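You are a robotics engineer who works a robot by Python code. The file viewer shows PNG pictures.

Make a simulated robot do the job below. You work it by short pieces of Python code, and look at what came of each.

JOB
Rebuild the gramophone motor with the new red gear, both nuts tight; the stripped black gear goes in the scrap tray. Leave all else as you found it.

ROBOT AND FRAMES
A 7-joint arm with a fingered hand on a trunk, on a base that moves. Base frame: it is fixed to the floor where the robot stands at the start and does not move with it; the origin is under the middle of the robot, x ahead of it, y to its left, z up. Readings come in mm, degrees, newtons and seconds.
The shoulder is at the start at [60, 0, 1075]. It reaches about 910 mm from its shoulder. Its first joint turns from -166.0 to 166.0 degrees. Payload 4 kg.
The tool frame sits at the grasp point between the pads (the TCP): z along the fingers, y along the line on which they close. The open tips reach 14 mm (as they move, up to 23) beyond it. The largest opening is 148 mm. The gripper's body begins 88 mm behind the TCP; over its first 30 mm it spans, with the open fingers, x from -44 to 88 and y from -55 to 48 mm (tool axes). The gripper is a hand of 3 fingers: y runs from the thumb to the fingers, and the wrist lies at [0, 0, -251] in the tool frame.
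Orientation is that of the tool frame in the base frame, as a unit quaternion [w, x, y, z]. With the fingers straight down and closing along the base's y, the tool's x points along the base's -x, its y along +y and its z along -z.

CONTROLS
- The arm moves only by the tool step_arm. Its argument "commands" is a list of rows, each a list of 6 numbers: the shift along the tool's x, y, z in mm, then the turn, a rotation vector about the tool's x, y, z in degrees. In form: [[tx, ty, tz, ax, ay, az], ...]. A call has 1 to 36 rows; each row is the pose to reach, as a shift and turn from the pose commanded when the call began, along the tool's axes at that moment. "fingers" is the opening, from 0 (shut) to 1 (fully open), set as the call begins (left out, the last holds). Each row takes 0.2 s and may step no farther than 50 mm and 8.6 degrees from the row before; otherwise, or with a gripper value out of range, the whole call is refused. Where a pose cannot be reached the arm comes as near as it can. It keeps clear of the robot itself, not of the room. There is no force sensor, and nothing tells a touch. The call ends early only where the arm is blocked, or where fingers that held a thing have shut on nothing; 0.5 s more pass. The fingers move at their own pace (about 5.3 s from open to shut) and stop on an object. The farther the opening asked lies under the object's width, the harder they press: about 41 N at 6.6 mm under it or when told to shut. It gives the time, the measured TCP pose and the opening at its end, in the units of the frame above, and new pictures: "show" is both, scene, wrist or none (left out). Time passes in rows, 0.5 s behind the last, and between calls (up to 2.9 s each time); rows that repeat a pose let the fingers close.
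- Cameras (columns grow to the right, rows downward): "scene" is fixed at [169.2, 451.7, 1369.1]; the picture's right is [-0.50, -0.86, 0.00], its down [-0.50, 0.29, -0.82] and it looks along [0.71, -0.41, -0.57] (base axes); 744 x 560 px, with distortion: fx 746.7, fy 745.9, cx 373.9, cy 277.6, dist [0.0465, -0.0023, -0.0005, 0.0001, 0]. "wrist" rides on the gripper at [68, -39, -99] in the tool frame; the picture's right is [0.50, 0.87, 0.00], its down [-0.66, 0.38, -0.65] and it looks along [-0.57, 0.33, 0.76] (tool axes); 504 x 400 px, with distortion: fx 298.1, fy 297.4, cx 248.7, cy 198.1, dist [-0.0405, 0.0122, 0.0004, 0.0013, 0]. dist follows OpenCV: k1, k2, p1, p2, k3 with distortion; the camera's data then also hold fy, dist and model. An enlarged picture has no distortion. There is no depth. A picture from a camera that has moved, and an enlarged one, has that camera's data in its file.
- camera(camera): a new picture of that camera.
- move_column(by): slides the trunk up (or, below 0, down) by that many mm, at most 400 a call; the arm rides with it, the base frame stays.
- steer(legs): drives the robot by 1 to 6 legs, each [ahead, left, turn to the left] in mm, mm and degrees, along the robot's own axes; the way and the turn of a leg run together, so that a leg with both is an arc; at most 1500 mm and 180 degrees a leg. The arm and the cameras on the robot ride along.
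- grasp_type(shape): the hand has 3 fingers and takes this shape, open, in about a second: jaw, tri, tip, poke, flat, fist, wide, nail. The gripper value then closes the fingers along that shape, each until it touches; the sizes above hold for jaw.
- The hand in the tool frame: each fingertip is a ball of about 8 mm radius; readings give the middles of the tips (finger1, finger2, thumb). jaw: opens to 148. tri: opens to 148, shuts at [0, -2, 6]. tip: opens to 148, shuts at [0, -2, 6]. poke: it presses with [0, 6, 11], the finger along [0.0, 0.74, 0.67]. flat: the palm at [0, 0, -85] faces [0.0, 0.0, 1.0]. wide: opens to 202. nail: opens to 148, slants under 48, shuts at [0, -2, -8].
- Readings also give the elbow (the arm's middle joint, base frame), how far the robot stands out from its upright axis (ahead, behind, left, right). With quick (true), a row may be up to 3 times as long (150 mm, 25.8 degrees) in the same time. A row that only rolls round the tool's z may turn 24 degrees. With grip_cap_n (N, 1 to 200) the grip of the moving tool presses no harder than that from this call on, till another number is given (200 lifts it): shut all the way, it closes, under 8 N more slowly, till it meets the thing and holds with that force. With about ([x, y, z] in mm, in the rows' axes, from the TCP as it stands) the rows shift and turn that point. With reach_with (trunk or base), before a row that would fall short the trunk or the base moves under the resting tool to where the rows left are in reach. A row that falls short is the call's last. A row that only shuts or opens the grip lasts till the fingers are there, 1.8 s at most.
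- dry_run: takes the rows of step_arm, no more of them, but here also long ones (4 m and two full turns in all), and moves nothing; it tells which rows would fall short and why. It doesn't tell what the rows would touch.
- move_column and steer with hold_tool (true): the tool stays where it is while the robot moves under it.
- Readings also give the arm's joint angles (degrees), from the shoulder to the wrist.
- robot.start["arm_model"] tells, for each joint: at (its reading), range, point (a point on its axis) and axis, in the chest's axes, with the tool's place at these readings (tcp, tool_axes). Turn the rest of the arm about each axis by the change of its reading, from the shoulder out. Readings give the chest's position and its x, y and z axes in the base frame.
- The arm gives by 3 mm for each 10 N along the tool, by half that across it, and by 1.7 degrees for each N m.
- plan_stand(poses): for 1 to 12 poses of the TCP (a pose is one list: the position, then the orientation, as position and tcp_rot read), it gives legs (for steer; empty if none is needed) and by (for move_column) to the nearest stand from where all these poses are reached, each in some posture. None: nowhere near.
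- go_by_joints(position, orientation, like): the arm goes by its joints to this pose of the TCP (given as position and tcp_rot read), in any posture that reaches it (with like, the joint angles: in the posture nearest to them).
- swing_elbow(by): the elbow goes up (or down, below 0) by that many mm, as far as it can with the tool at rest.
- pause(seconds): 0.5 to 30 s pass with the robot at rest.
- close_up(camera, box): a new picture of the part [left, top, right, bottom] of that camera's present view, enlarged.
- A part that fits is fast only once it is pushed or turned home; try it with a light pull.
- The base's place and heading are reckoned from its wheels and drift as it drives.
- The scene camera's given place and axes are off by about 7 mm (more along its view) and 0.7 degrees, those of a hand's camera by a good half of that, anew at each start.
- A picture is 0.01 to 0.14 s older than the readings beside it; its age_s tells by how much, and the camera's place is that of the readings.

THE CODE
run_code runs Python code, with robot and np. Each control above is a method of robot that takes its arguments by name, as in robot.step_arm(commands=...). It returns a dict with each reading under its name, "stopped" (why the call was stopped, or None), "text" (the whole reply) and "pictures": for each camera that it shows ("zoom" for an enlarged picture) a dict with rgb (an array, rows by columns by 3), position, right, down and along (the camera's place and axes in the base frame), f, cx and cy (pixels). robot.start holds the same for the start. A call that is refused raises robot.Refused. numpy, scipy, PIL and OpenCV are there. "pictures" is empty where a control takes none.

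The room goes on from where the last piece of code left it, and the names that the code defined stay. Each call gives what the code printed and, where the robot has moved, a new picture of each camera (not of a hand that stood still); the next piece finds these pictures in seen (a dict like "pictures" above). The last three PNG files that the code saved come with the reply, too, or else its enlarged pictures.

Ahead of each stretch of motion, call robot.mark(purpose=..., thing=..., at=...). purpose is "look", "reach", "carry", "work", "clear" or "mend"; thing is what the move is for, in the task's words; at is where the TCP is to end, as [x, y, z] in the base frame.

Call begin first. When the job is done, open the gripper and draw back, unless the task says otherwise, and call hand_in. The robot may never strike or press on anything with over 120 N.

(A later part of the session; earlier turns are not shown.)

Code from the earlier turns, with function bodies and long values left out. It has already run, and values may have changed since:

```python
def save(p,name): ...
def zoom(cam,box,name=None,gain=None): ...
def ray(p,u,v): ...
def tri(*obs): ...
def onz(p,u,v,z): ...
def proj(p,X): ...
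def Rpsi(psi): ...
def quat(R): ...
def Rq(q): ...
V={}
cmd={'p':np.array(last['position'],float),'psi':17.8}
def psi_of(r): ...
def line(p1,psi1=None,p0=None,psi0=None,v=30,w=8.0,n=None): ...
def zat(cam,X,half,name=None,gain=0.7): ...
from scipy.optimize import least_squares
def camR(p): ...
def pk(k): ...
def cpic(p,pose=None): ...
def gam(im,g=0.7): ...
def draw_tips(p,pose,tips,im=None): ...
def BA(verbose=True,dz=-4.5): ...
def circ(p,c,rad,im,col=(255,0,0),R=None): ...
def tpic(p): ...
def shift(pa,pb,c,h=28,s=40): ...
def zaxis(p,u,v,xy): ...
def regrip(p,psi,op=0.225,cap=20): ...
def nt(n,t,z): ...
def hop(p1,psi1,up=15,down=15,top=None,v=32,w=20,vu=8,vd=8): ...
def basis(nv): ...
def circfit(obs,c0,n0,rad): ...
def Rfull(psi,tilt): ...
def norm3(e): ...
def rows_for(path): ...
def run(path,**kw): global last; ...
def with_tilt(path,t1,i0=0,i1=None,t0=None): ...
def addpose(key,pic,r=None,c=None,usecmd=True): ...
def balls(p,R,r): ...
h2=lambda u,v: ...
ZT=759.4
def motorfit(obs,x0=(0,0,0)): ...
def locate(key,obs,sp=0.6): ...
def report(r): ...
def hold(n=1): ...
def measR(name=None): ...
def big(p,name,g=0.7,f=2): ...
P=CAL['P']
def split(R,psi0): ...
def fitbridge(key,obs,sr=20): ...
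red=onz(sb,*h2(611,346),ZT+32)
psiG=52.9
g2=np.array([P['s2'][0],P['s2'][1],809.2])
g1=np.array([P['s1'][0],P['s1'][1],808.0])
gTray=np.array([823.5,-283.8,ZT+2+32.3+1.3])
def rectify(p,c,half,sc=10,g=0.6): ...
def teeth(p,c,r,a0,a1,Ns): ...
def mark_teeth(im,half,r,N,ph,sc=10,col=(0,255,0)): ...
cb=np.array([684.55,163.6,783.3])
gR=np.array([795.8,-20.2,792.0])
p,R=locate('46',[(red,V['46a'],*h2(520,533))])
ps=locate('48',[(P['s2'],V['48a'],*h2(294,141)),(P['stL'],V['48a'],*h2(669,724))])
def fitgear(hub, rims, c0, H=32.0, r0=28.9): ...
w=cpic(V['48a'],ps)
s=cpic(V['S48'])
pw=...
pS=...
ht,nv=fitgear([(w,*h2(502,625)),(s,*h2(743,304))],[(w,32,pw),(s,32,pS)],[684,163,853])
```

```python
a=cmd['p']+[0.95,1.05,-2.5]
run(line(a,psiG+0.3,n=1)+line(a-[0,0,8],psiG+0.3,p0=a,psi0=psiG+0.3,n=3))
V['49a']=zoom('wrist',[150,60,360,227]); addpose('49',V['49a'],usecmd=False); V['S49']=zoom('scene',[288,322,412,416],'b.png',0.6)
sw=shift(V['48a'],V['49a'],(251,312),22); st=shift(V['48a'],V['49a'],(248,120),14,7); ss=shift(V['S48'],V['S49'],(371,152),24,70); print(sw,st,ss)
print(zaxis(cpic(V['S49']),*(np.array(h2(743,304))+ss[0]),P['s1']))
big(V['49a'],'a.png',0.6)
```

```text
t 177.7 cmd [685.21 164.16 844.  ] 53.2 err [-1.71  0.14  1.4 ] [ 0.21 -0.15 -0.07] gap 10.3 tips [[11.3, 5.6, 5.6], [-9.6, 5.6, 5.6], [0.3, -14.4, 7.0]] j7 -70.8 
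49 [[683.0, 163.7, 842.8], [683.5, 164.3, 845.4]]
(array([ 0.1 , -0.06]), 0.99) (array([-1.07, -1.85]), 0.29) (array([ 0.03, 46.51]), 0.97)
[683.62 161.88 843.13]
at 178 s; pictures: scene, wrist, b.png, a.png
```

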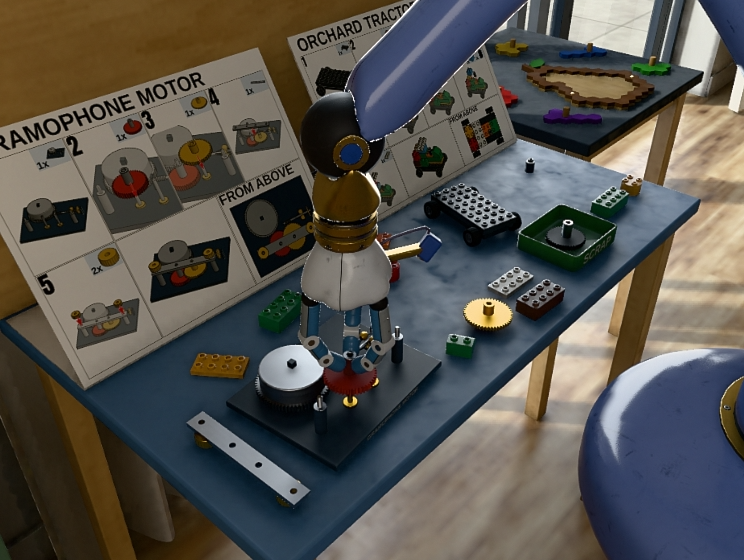

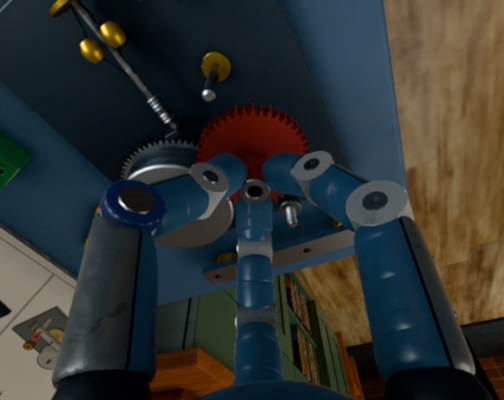

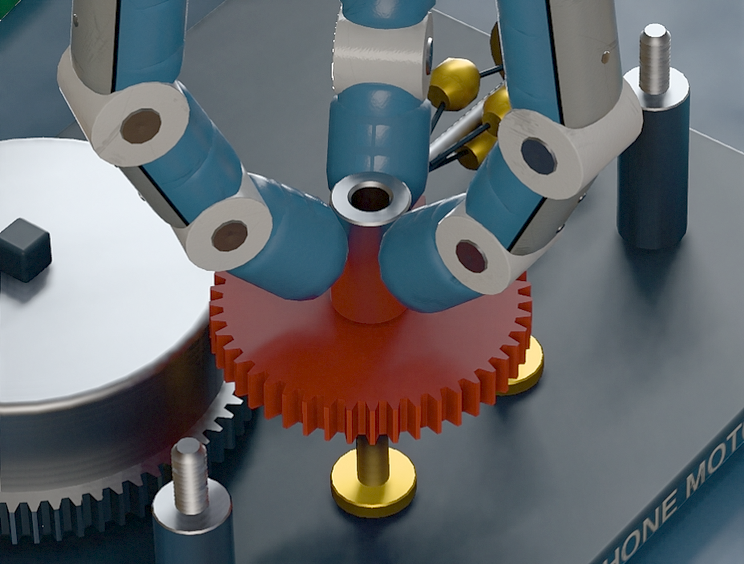

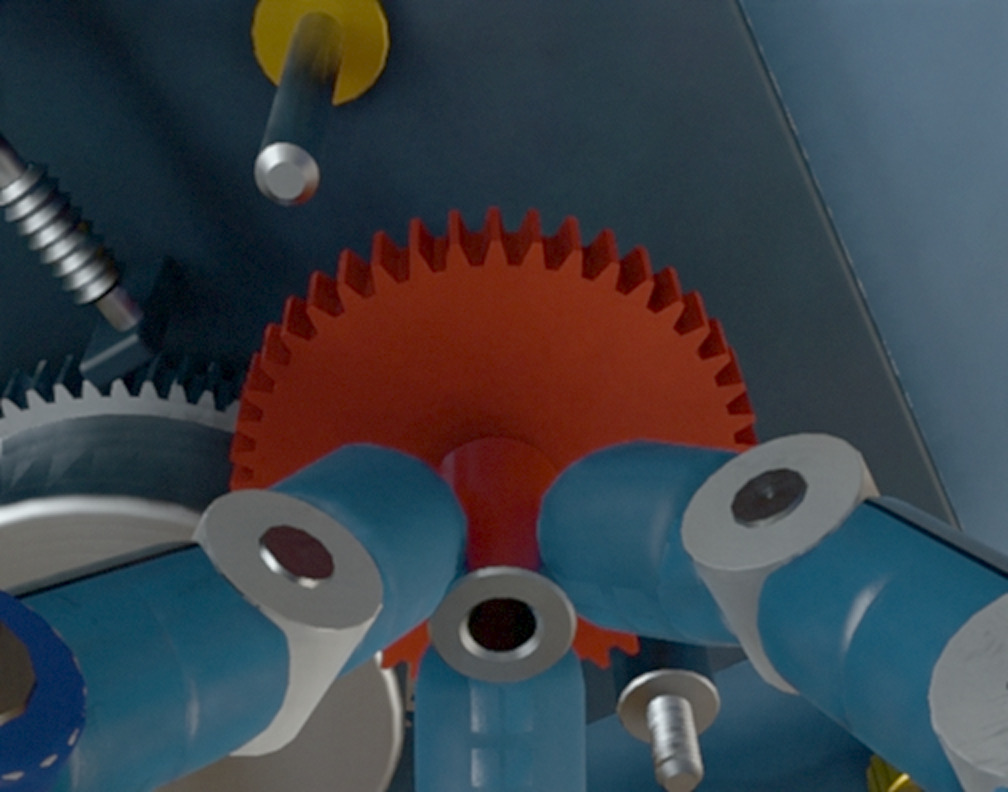

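```python
a=cmd['p']+[0.4,0.8,-6]; b=np.array([a[0]-0.5,a[1]-0.3,818]); c=np.array([b[0],b[1],807.3])
run(line(a,n=1)+line(b,p0=a,n=3)+line(c,p0=b,n=4))
V['50a']=zoom('wrist',[150,60,360,227]); addpose('50',V['50a'],usecmd=False); V['S50']=zoom('scene',[280,340,404,434]); big(V['S50'],'b.png',0.55); big(V['50a'],'a.png',0.6)
print(shift(V['S41'],V['S50'],(548,84),20),shift(V['S41'],V['S50'],(237,342),20))
```

```text
t 179.6 cmd [685.11 164.66 807.3 ] 53.2 err [-0.91 -0.26  0.9 ] [ 0.21 -0.15 -0.07] gap 10.7 tips [[11.1, 4.1, 6.4], [-9.6, 5.6, 5.6], [0.3, -14.4, 7.0]] j7 -67.9 
50 [[683.6, 163.3, 805.7], [684.2, 164.4, 808.2]]
(array([-4.64,  0.05]), 0.5) (array([0.12, 0.08]), 0.91)
at 180 s; pictures: scene, wrist, b.png, a.png
```

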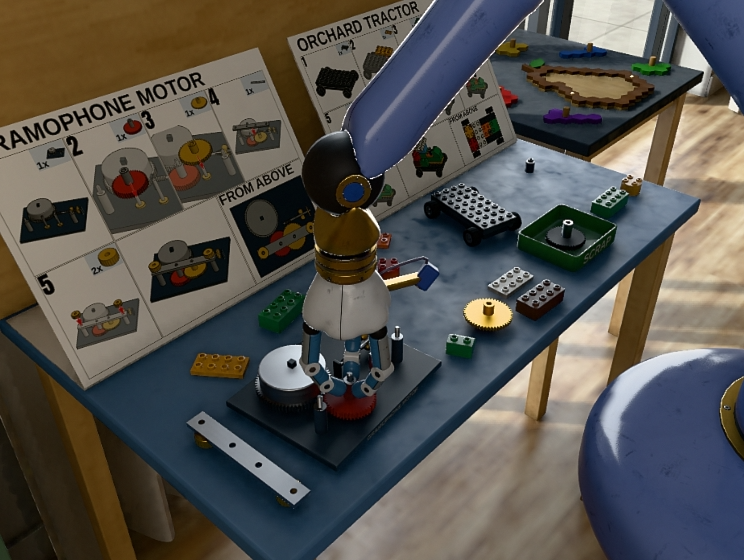

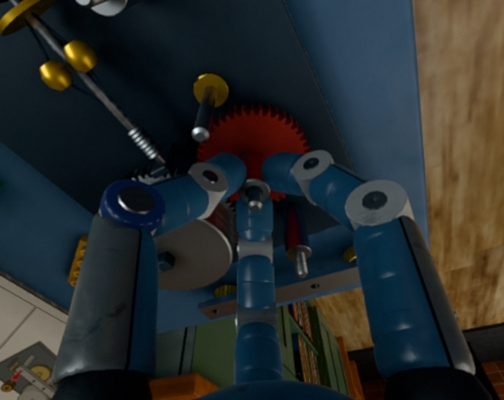

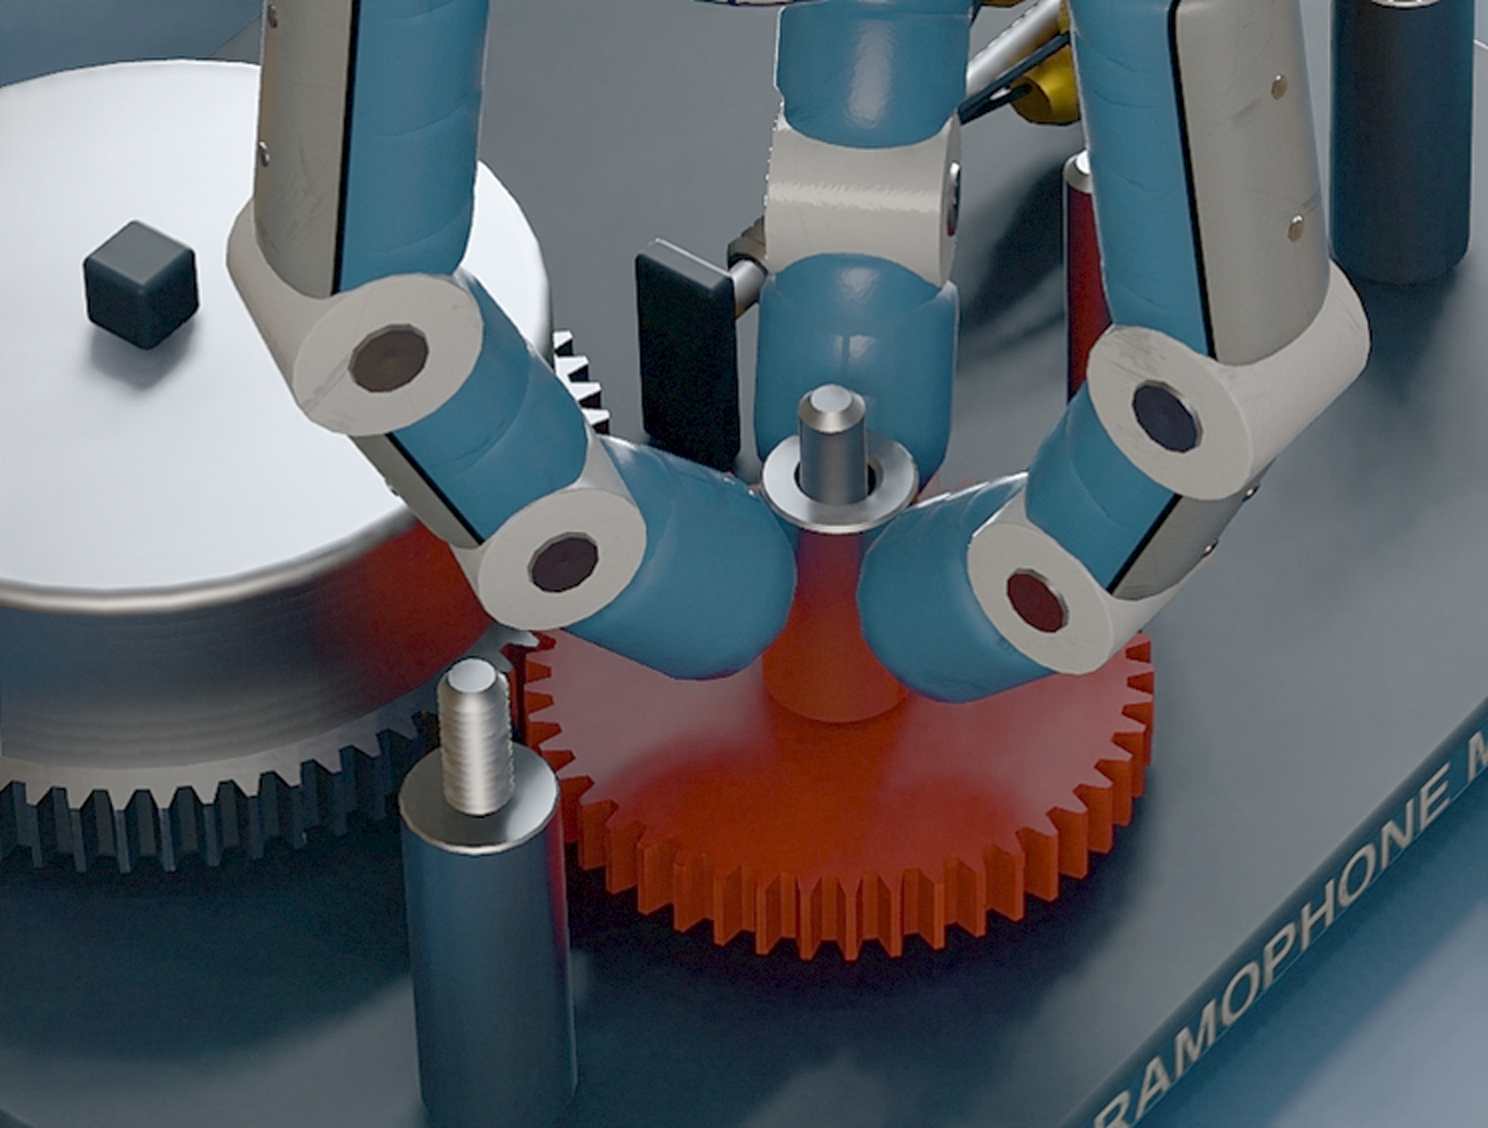

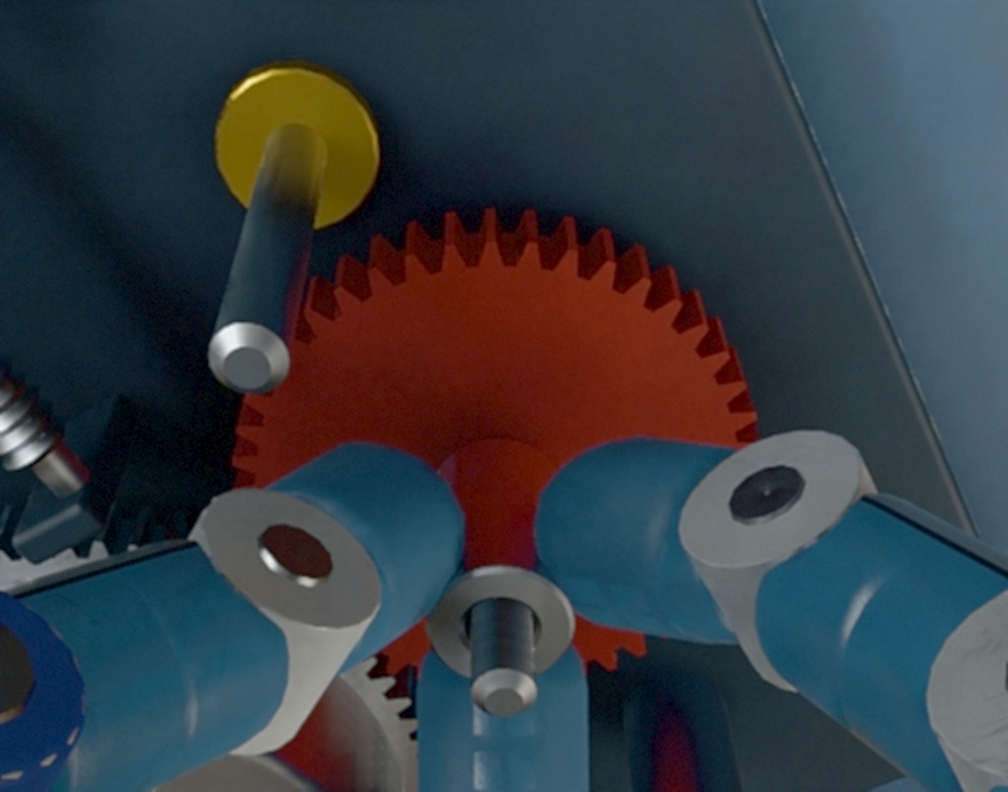

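```python
run(line(cmd['p']+[0,0,-1.8],n=1))
robot.mark(purpose='clear',thing='red gear',at=list(g1+[0,0,35]))
run(hold(1),fingers=0.19)
big(V['41a'],'c.png')
bh,e=tri((cpic(V['41a'],'41'),252-3.2,267+6.8),(cpic(V['S41b']),281,191)); print(bh,e); bh=onz(cpic(V['S41b']),281,191,ZT+32.2); print(bh)
gP=bh+[0,0,1.3]
robot.mark(purpose='reach',thing='brass gear',at=list(gP))
run(hop(gP+[0,0,0.5],psiG,up=36,down=40,top=880,w=7,vu=15,vd=12,v=42))
V['51a']=zoom('wrist',[150,80,360,247]); addpose('51',V['51a'],usecmd=False); big(V['51a'],'a.png',0.6); V['S51']=zoom('scene',[280,340,404,434]); big(V['S51'],'b.png',0.55)
print(proj(cpic(V['51a'],'51'),[bh])*2+.5)
```

```text
t 180.3 cmd [685.11 164.66 805.5 ] 53.2 err [-1.71 -0.26  0.7 ] [ 0.15 -0.31 -0.07] gap 10.8 tips [[11.4, 5.4, 6.4], [-10.3, 5.7, 5.8], [0.3, -14.0, 4.7]] j7 -67.8 
t 181.5 cmd [685.11 164.66 805.5 ] 53.2 err [-1.61 -0.46 -0.2 ] [ 0.21 -0.15 -0.07] gap 26.9 tips [[18.5, 10.9, 6.2], [-19.2, 10.3, 6.0], [-0.5, -22.6, 5.7]] j7 -67.8 
[731.56 -66.12 790.55] [0.69, 0.69]
[731.35 -65.16 791.6 ]
t 184.8 cmd [731.35 -65.16 793.4 ] 52.9 err [-1.25  0.36 -0.2 ] [ 0.2  -0.15  0.23] gap 27.0 tips [[18.5, 10.9, 6.2], [-18.7, 12.0, 6.1], [-0.5, -22.6, 5.7]] j7 -96.2 
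51 [[728.3, -65.8, 793.1], [730.1, -64.8, 793.2]]
[[487.75 537.15]]
at 185 s; pictures: scene, wrist, c.png, a.png, b.png
```

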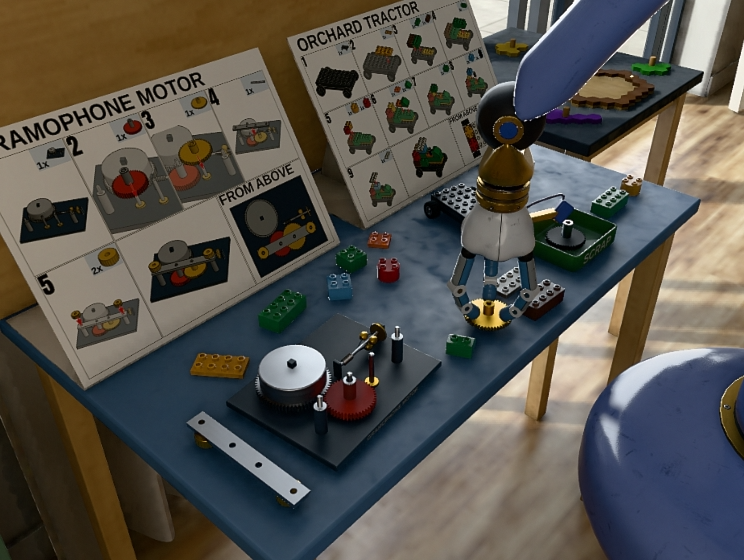

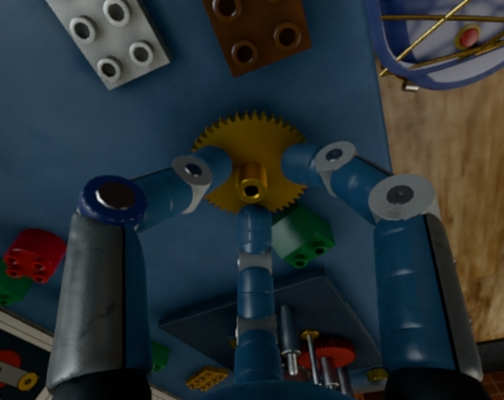

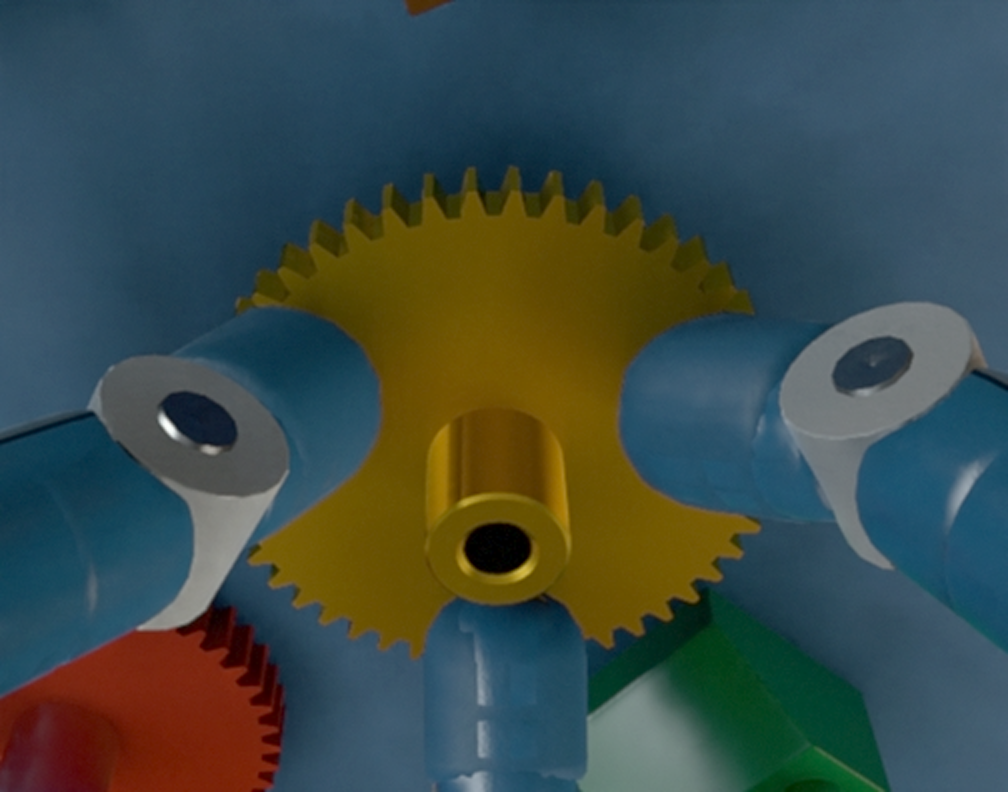

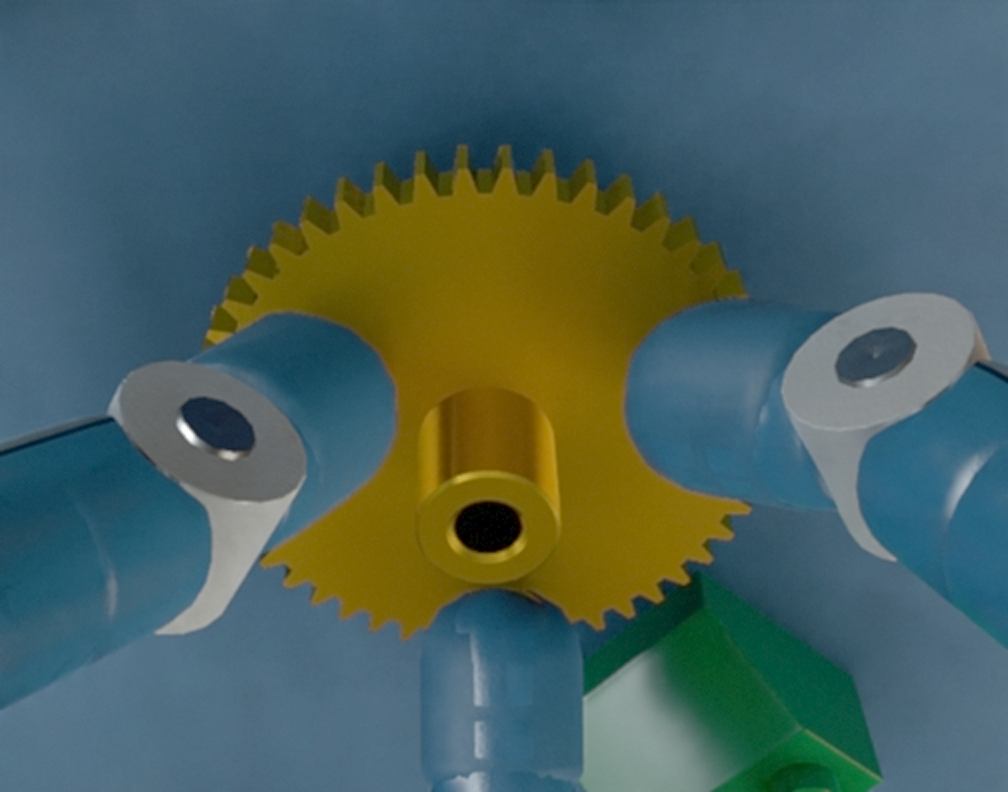

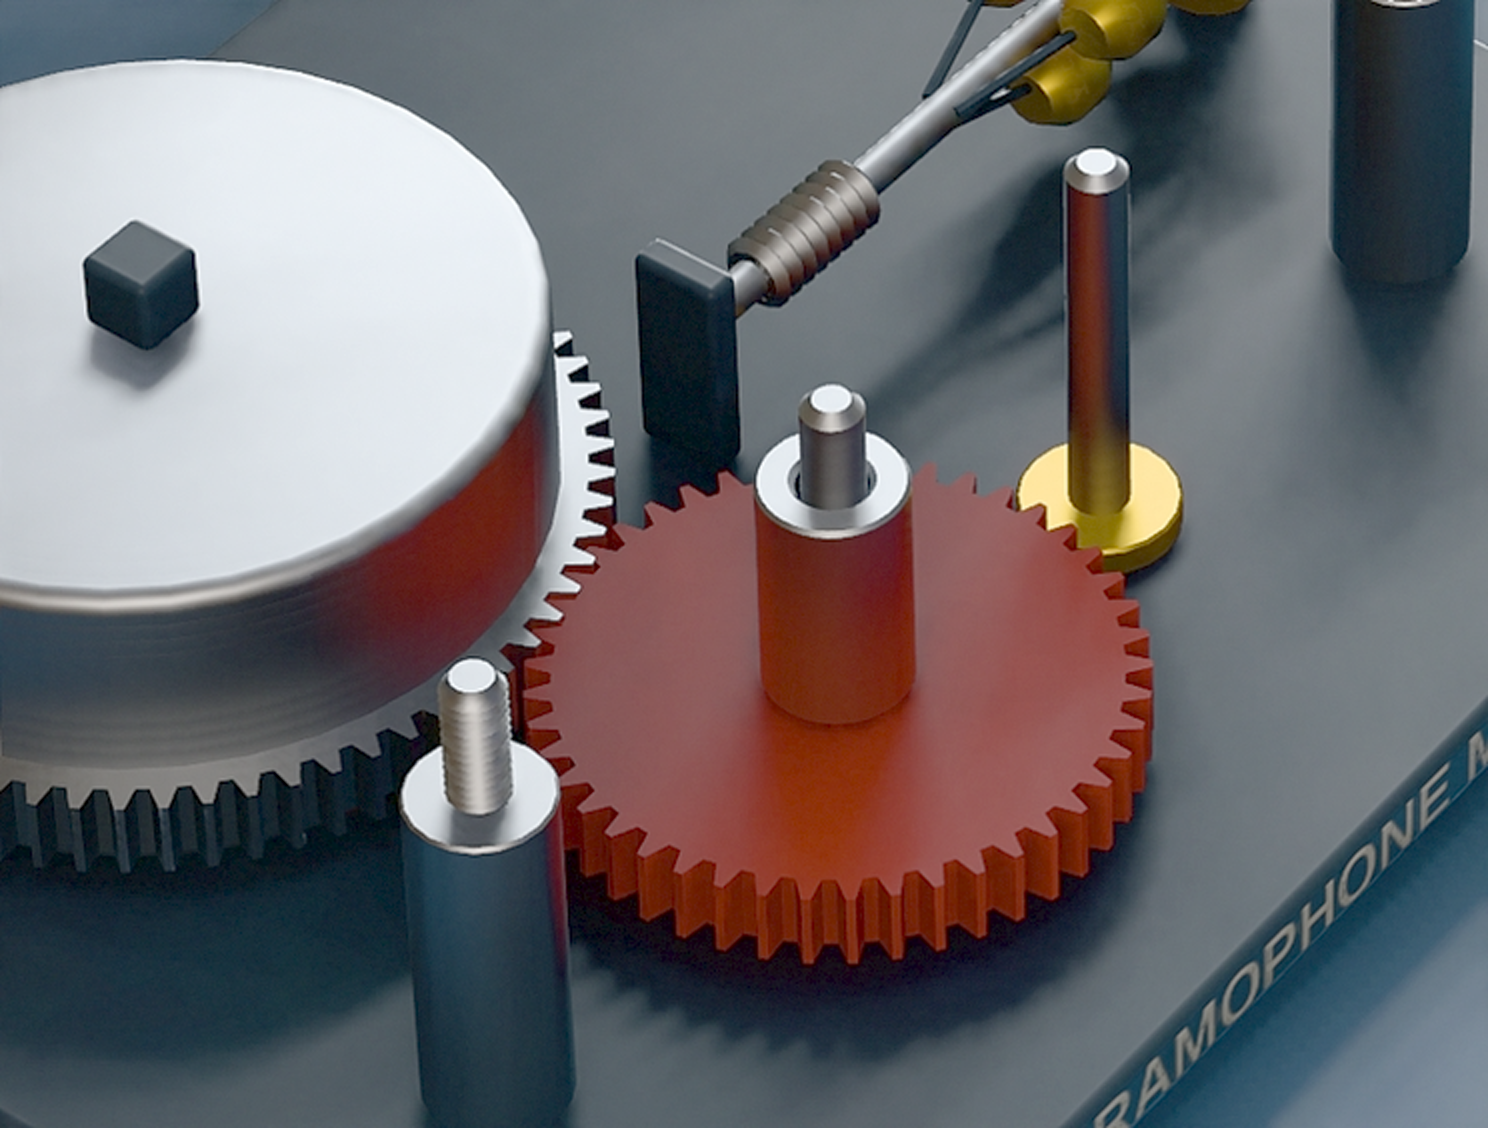

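```python
print('red phase',teeth(cpic(V['S51']),np.array([684.35,163.3,783.2]),27.6,80,220,[45]),'brass before',teeth(cpic(V['S36']),np.array([700.1,126.62,792.6]),29.8,135,260,range(44,54)))
p,R=locate('51',[(bh,V['51a'],*h2(488,527))])
d=gP-p; a=cmd['p']+d*[1.3,1.3,1]
run(line(a,n=1)+[(a,cmd['psi'])]*2,fingers=0,grip_cap_n=6)
V['52a']=zoom('wrist',[150,80,360,247]); addpose('52',V['52a'],usecmd=False)
robot.mark(purpose='carry',thing='brass gear',at=list(g2))
cmd['p']=cmd['p']+[-1.2,-0.5,0]
run(hop([P['s2'][0],P['s2'][1],854.5],psiG,up=48,down=16,top=900,vu=8,vd=6,v=34))
V['53a']=zoom('wrist',[140,50,370,233]); addpose('53',V['53a'],usecmd=False); big(V['53a'],'a.png',0.6); V['S53']=zoom('scene',[308,305,432,399]); big(V['S53'],'b.png',0.7)
```

```text
red phase [(np.float64(19.54), np.float64(45.0), np.float64(1.02))] brass before [(np.float64(113.86), np.float64(48.0), np.float64(2.78)), (np.float64(108.15), np.float64(49.0), np.float64(6.74))]
locate 51 [729.33 -64.62 793.71] corr [ 0.11  0.69  0.58  0.   -0.    0.  ] res [-0.   0.5] off [-2.02  0.54  0.31]
t 185.9 cmd [733.97 -65.85 792.59] 52.9 err [-2.17  0.35  0.01] [ 0.2  -0.15  0.08] gap 8.7 tips [[12.1, 6.0, 6.0], [-11.9, 6.2, 7.3], [0.1, -13.8, 5.8]] j7 -96.5 
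52 [[732.2, -67.8, 791.5], [731.8, -65.5, 792.6]]
t 189.8 cmd [699.81 126.13 854.5 ] 52.9 err [-0.91  0.17 -1.  ] [ 0.2  -0.15  0.08] gap 10.3 tips [[11.1, 6.4, 5.5], [-11.8, 7.0, 5.8], [0.1, -12.8, 4.4]] j7 -77.2 
53 [[699.9, 124.7, 852.1], [698.9, 126.3, 853.5]]
at 190 s; pictures: scene, wrist, a.png, b.png
```

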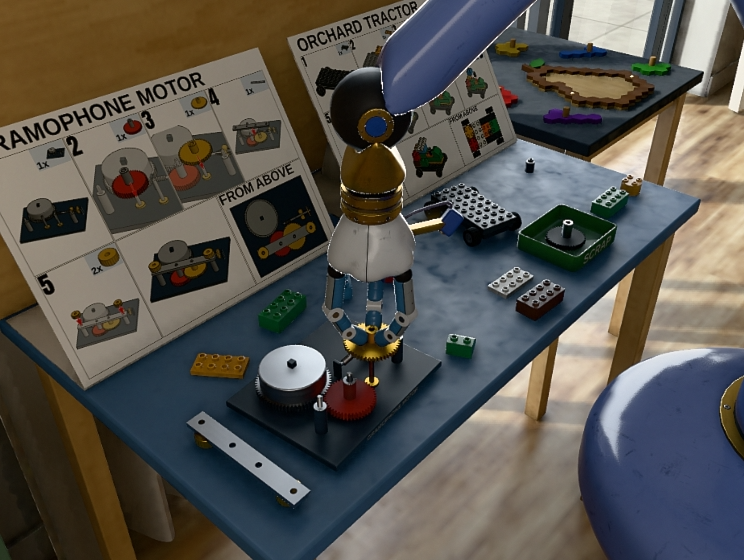

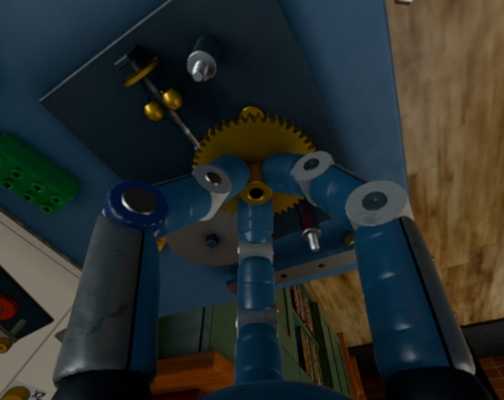

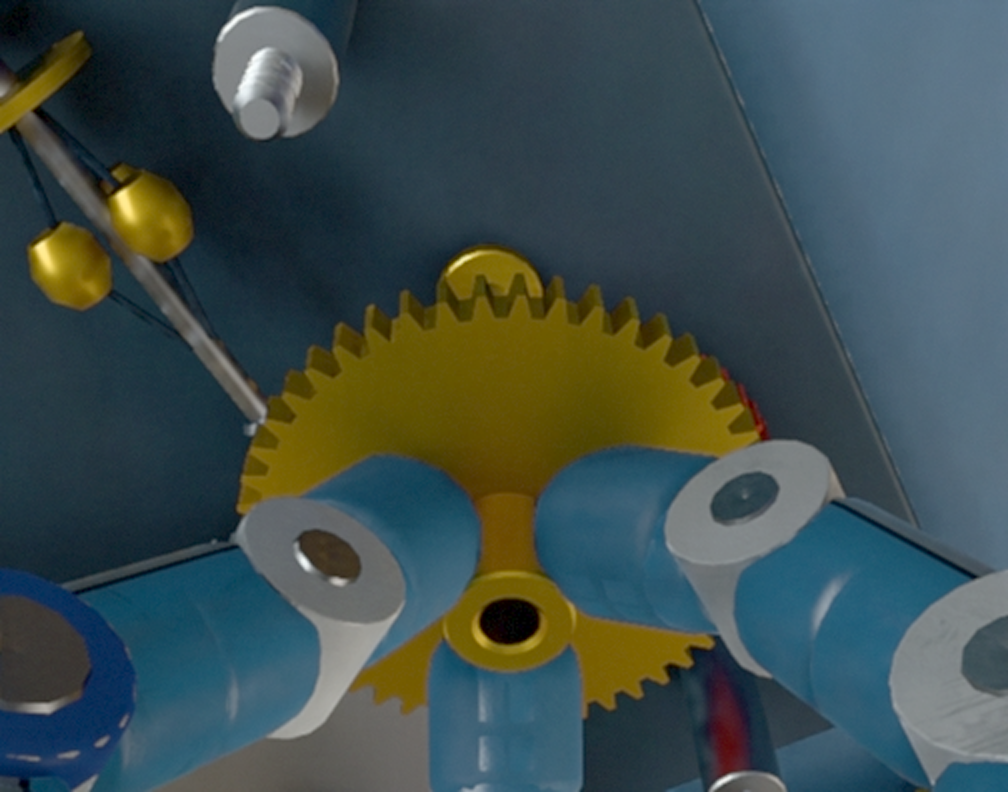

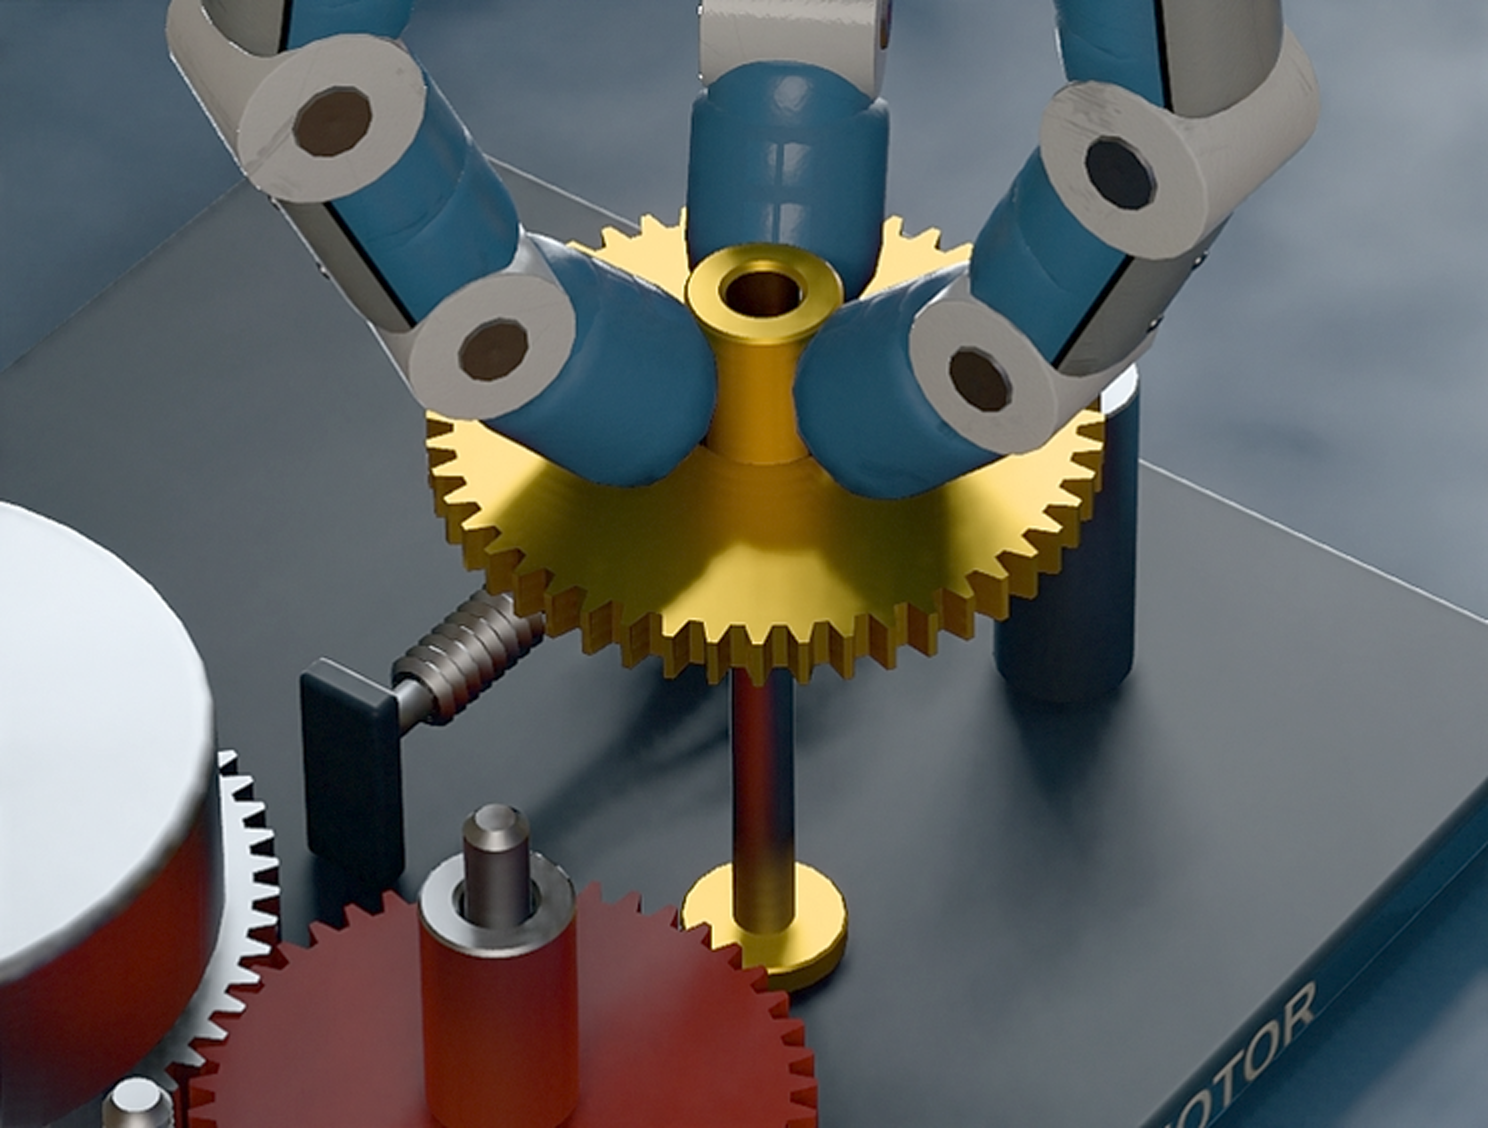

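```python
V['53b']=zoom('wrist',[270,210,360,281]); big(V['53b'],'a.png')
ps=locate('53',[(P['stR'],V['53a'],*h2(260,118))])
print(proj(cpic(V['53b'],ps),P['stL'])*2+.5)
w=cpic(V['53a'],ps); s=cpic(V['S53'])
pw=[h2(*x) for x in[(480,274),(518,273),(556,277),(594,285),(630,297),(662,314),(692,335),(442,280),(405,290),(371,305),(340,324),(312,346),(289,371)]]
pS=[h2(*x) for x in[(758,685),(713,683),(670,677),(627,667),(588,652),(550,636),(518,616),(490,594),(803,684),(848,678),(890,669),(931,656),(970,638),(1003,619)]]
ht,nv=fitgear([(w,*h2(509,622)),(s,*h2(764,293))],[(w,20,pw),(s,20,pS)],[700,126,853],r0=31.2)
print(ht-32*nv-P['s2'],ps[1].inv().apply(ht-ps[0])); print(teeth(s,ht-15*nv,29.8,135,260,[48]),teeth(s,ht-15*nv,29.8,125,175,[48]),teeth(cpic(V['S36']),np.array([700.1,126.62,792.4]),29.8,125,175,[48]))
```

```text
locate 53 [698.78 126.14 852.89] corr [-0.6   0.64  0.08  0.01  0.01 -0.01] res [0.4 0.3] off [-1.03  0.01 -1.61]
[[502.56 445.22]]
hub top [698.82 126.06 852.38] tilt [0.15 0.05] r 30.70490730504025 bottom [698.73 126.03 820.38] maxres 0.6346192496321805
[-1.07 -0.09  3.26] [ 0.04 -0.08  0.5 ]
[(np.float64(55.25), np.float64(48.0), np.float64(6.73))] [(np.float64(57.22), np.float64(48.0), np.float64(5.6))] [(np.float64(112.87), np.float64(48.0), np.float64(3.15))]
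at 190 s; pictures: a.png
```

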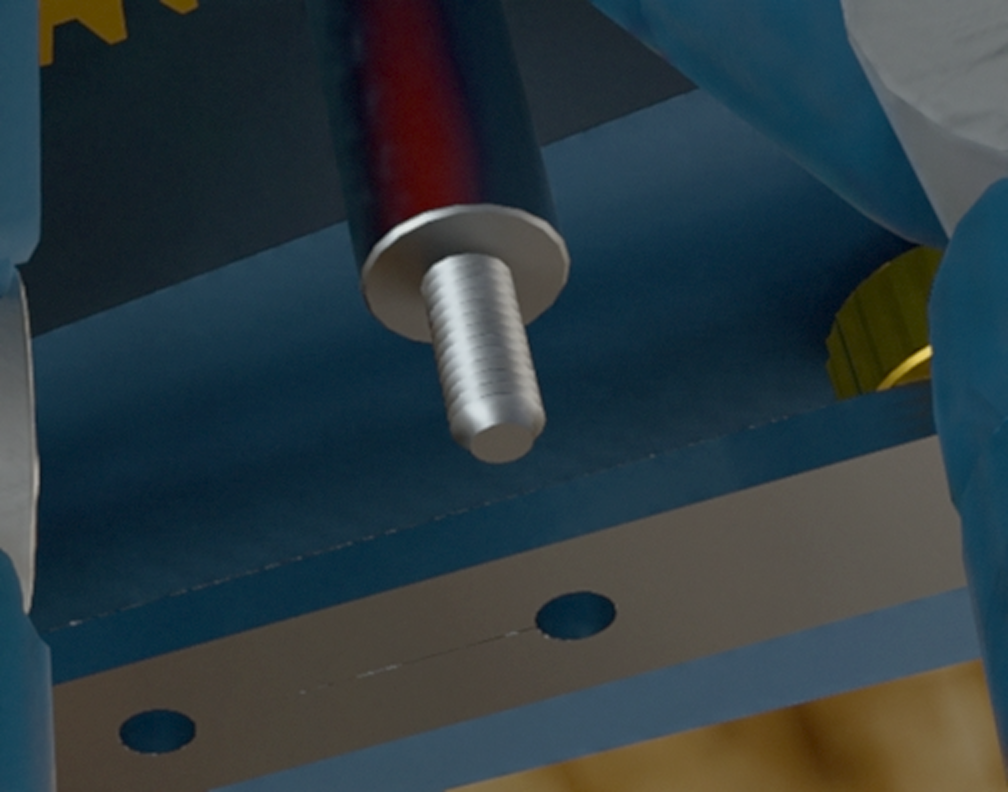

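```python
def azm(p,uv,c): X=onz(p,*uv,c[2])-c; return np.degrees(np.arctan2(X[1],X[0]))
print(azm(s,h2(758,685),ht-20*nv),azm(cpic(V['S36']),h2(772,690),np.array([700.1,126.62,787.4])),azm(cpic(V['S36']),h2(817,690),np.array([700.1,126.62,787.4])))
a=cmd['p']+[1.5,0.1,-1.0]
run(line(a,psiG-1.5,n=1)+line(a-[0,0,8],psiG-3,p0=a,psi0=psiG-1.5,n=3))
V['54a']=zoom('wrist',[140,50,370,233]); addpose('54',V['54a'],usecmd=False); V['S54']=zoom('scene',[308,305,432,399],'b.png',0.7)
sw=shift(V['53a'],V['54a'],(254,311),22); ss=shift(V['S53'],V['S54'],(382,146),24,70); print(sw,ss)
hz=zaxis(cpic(V['S54']),*(np.array(h2(764,293))+ss[0]),P['s2']); print(hz)
if hz[2]<845.5 and np.abs(sw[0]).max()<4:
    a=cmd['p'].copy(); b=np.array([a[0]-0.4,a[1],819]); c=np.array([b[0],b[1],807.0])
    run(line(b,n=4)+line(c,p0=b,n=4))
V['55a']=zoom('wrist',[140,50,370,233]); addpose('55',V['55a'],usecmd=False); V['S55']=zoom('scene',[305,335,429,429]); big(V['S55'],'b.png',0.6); big(V['55a'],'a.png',0.6)
```

```text
148.1077357963093 145.72001724515343 153.35814965606002
t 190.9 cmd [701.31 126.23 845.5 ] 49.9 err [-1.21 -0.33  0.  ] [ 0.2  -0.16  0.05] gap 10.3 tips [[11.1, 6.4, 5.5], [-11.8, 7.0, 5.8], [0.1, -12.8, 4.4]] j7 -74.2 
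54 [[699.9, 125.1, 844.5], [700.1, 125.9, 845.5]]
(array([-0.26,  0.04]), 0.99) (array([-4.22, 29.62]), 0.97)
[699.94 126.36 844.78]
t 192.8 cmd [700.91 126.23 807.  ] 49.9 err [-1.61 -0.53  1.6 ] [ 0.26 -0.01  0.26] gap 10.4 tips [[10.6, 5.3, 6.3], [-10.5, 5.6, 5.9], [-0.7, -13.3, 5.6]] j7 -70.2 
55 [[698.9, 127.1, 806.9], [699.3, 125.7, 808.6]]
at 193 s; pictures: scene, wrist, b.png, a.png
```

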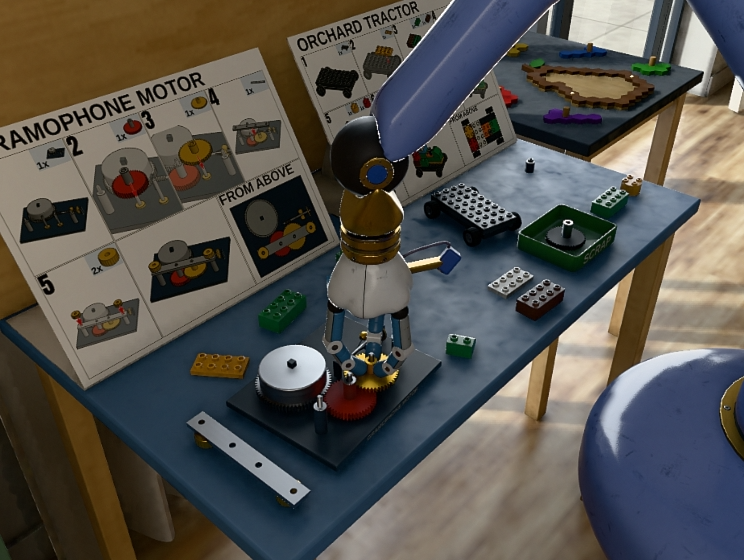

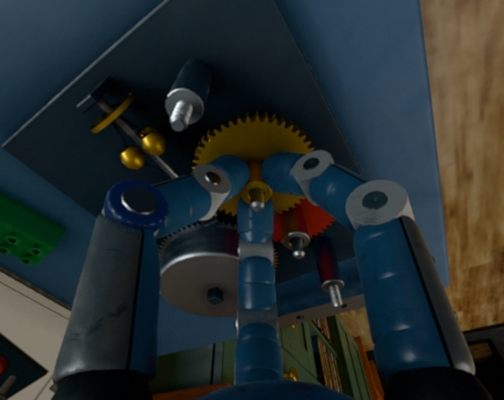

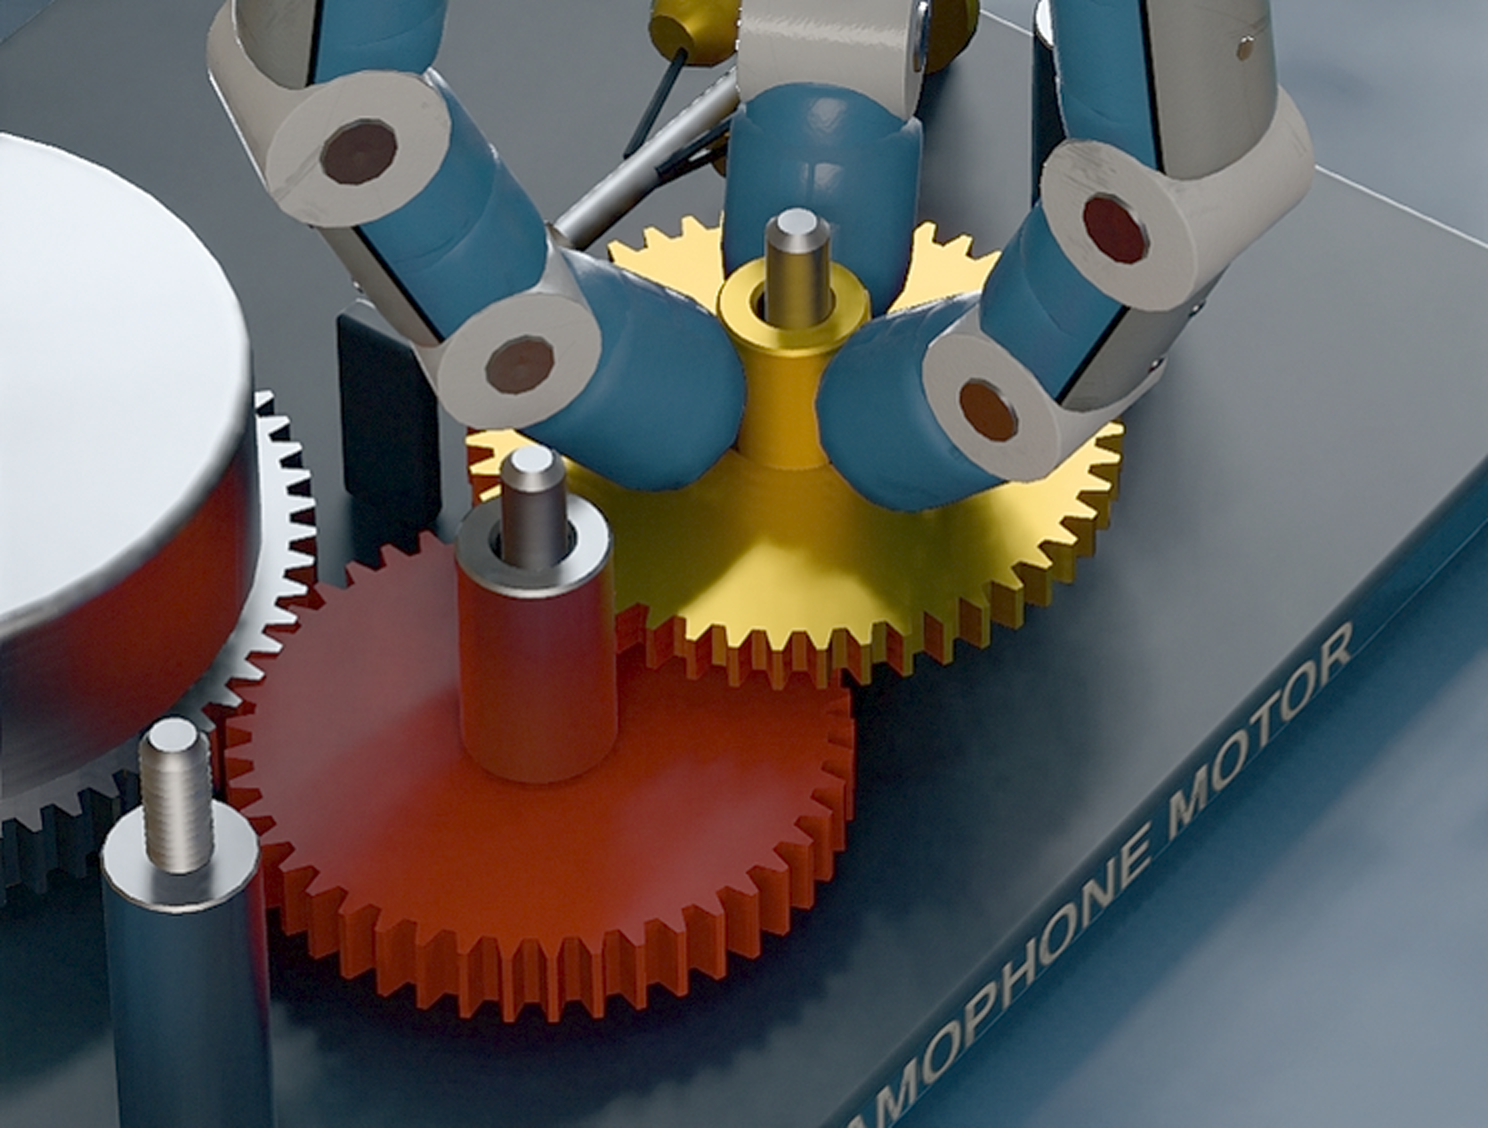

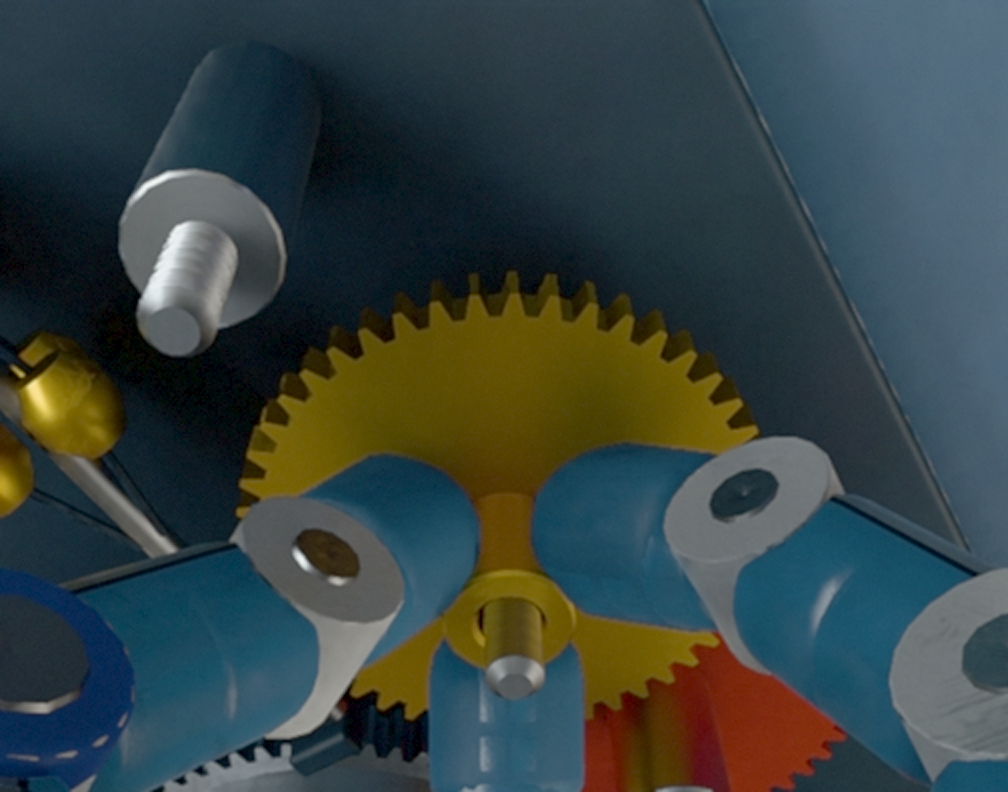

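```python
xb,Wd=fitbridge('35',[('hR','35a',*h2(679,117)),('h2','35a',*h2(460.5,404.5)),('h1','35a',*h2(346.5,554)),('hL','35a',*h2(246.5,686)),('FL','35a',*h2(183,696)),('NL','35a',*h2(271,726)),('NR','35a',*h2(818,78)),('hR','S35',574,402),('FR','S35',653,399),('NR','S35',576,465)])
c=(Wd['hL']+Wd['hR'])/2; dd=Wd['hL']-Wd['hR']; psiK=np.degrees(np.arctan2(dd[1],dd[0])); print(c,Wd['hL'],Wd['hR'],psiK)
run(line(cmd['p']+[0,0,-0.8],n=1))
robot.mark(purpose='clear',thing='brass gear',at=list(g2+[0,0,35]))
run(hold(1),fingers=0.19)
gK=c-Rpsi(psiK).apply([-1,-7,1.6])
robot.mark(purpose='reach',thing='bridge',at=list(gK))
cmd['p']=cmd['p']+[-0.7,0,0]
run(line(cmd['p']+[0,0,30],n=2))
cmd['tilt']=np.array([0.15,-0.1,0])
run(with_tilt(hop(gK+[0,0,16],psiK,up=0,down=40,top=880,w=7,vd=14,v=40),np.zeros(3),0,4),fingers=0.335)
V['56a']=zoom('wrist',[90,0,470,302]); addpose('56',V['56a'],usecmd=False); big(V['56a'],'a.png'); V['S56']=zoom('scene',[305,335,429,429],'b.png',0.6)
print(proj(cpic(V['56a'],'56'),[Wd[k] for k in('hL','h1','h2','hR')])*2+.5)
```

```text
bridge in tool [-0.15 -8.59  2.35 -1.65  1.15  1.48 -0.18  0.01 -0.13] res [ 0.1  0.5  0.3 -0.1  0.4 -0.1  0.2 -0.2  0.2  0.  -0.8  0.1 -0.2 -0.4 -0.2 -0.9 -0.5  0.4  0.6  0.3]
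[667.67 294.31 780.88] [733.91 316.63 781.19] [601.43 271.99 780.58] 18.621137654596776
t 193.0 cmd [700.91 126.23 806.2 ] 49.9 err [-1.61 -0.53  2.3 ] [ 0.26 -0.01  0.26] gap 10.4 tips [[10.6, 5.3, 6.3], [-10.5, 5.6, 5.9], [-0.7, -13.3, 5.6]] j7 -70.2 
t 194.7 cmd [700.91 126.23 806.2 ] 49.9 err [ 0.49  0.87 -0.2 ] [ 0.2  -0.16  0.15] gap 30.5 tips [[13.8, 7.4, 3.1], [-13.6, 7.6, 3.0], [0.9, -18.9, 4.0]] j7 -70.0 
t 195.5 cmd [700.21 126.23 836.2 ] 49.9 err [1.29 1.57 0.  ] [ 0.1  -0.21  0.15] gap 28.1 tips [[19.0, 11.6, 5.8], [-19.1, 10.1, 6.1], [-0.2, -21.8, 5.7]] j7 -73.0 
t 198.0 cmd [664.49 300.62 798.48] 18.6 err [ 0.21  0.38 -0.58] [-0.26  0.19 -0.09] gap 49.6 tips [[28.9, 16.6, 6.2], [-27.4, 15.9, 5.9], [-0.5, -32.9, 5.9]] j7 -30.6 
56 [[663.4, 301.1, 798.3], [664.7, 301.0, 797.9]]
[[265.19 648.9 ]
 [356.36 513.23]
 [456.32 364.46]
 [638.67  93.1 ]]
at 198 s; pictures: scene, wrist, a.png, b.png
```

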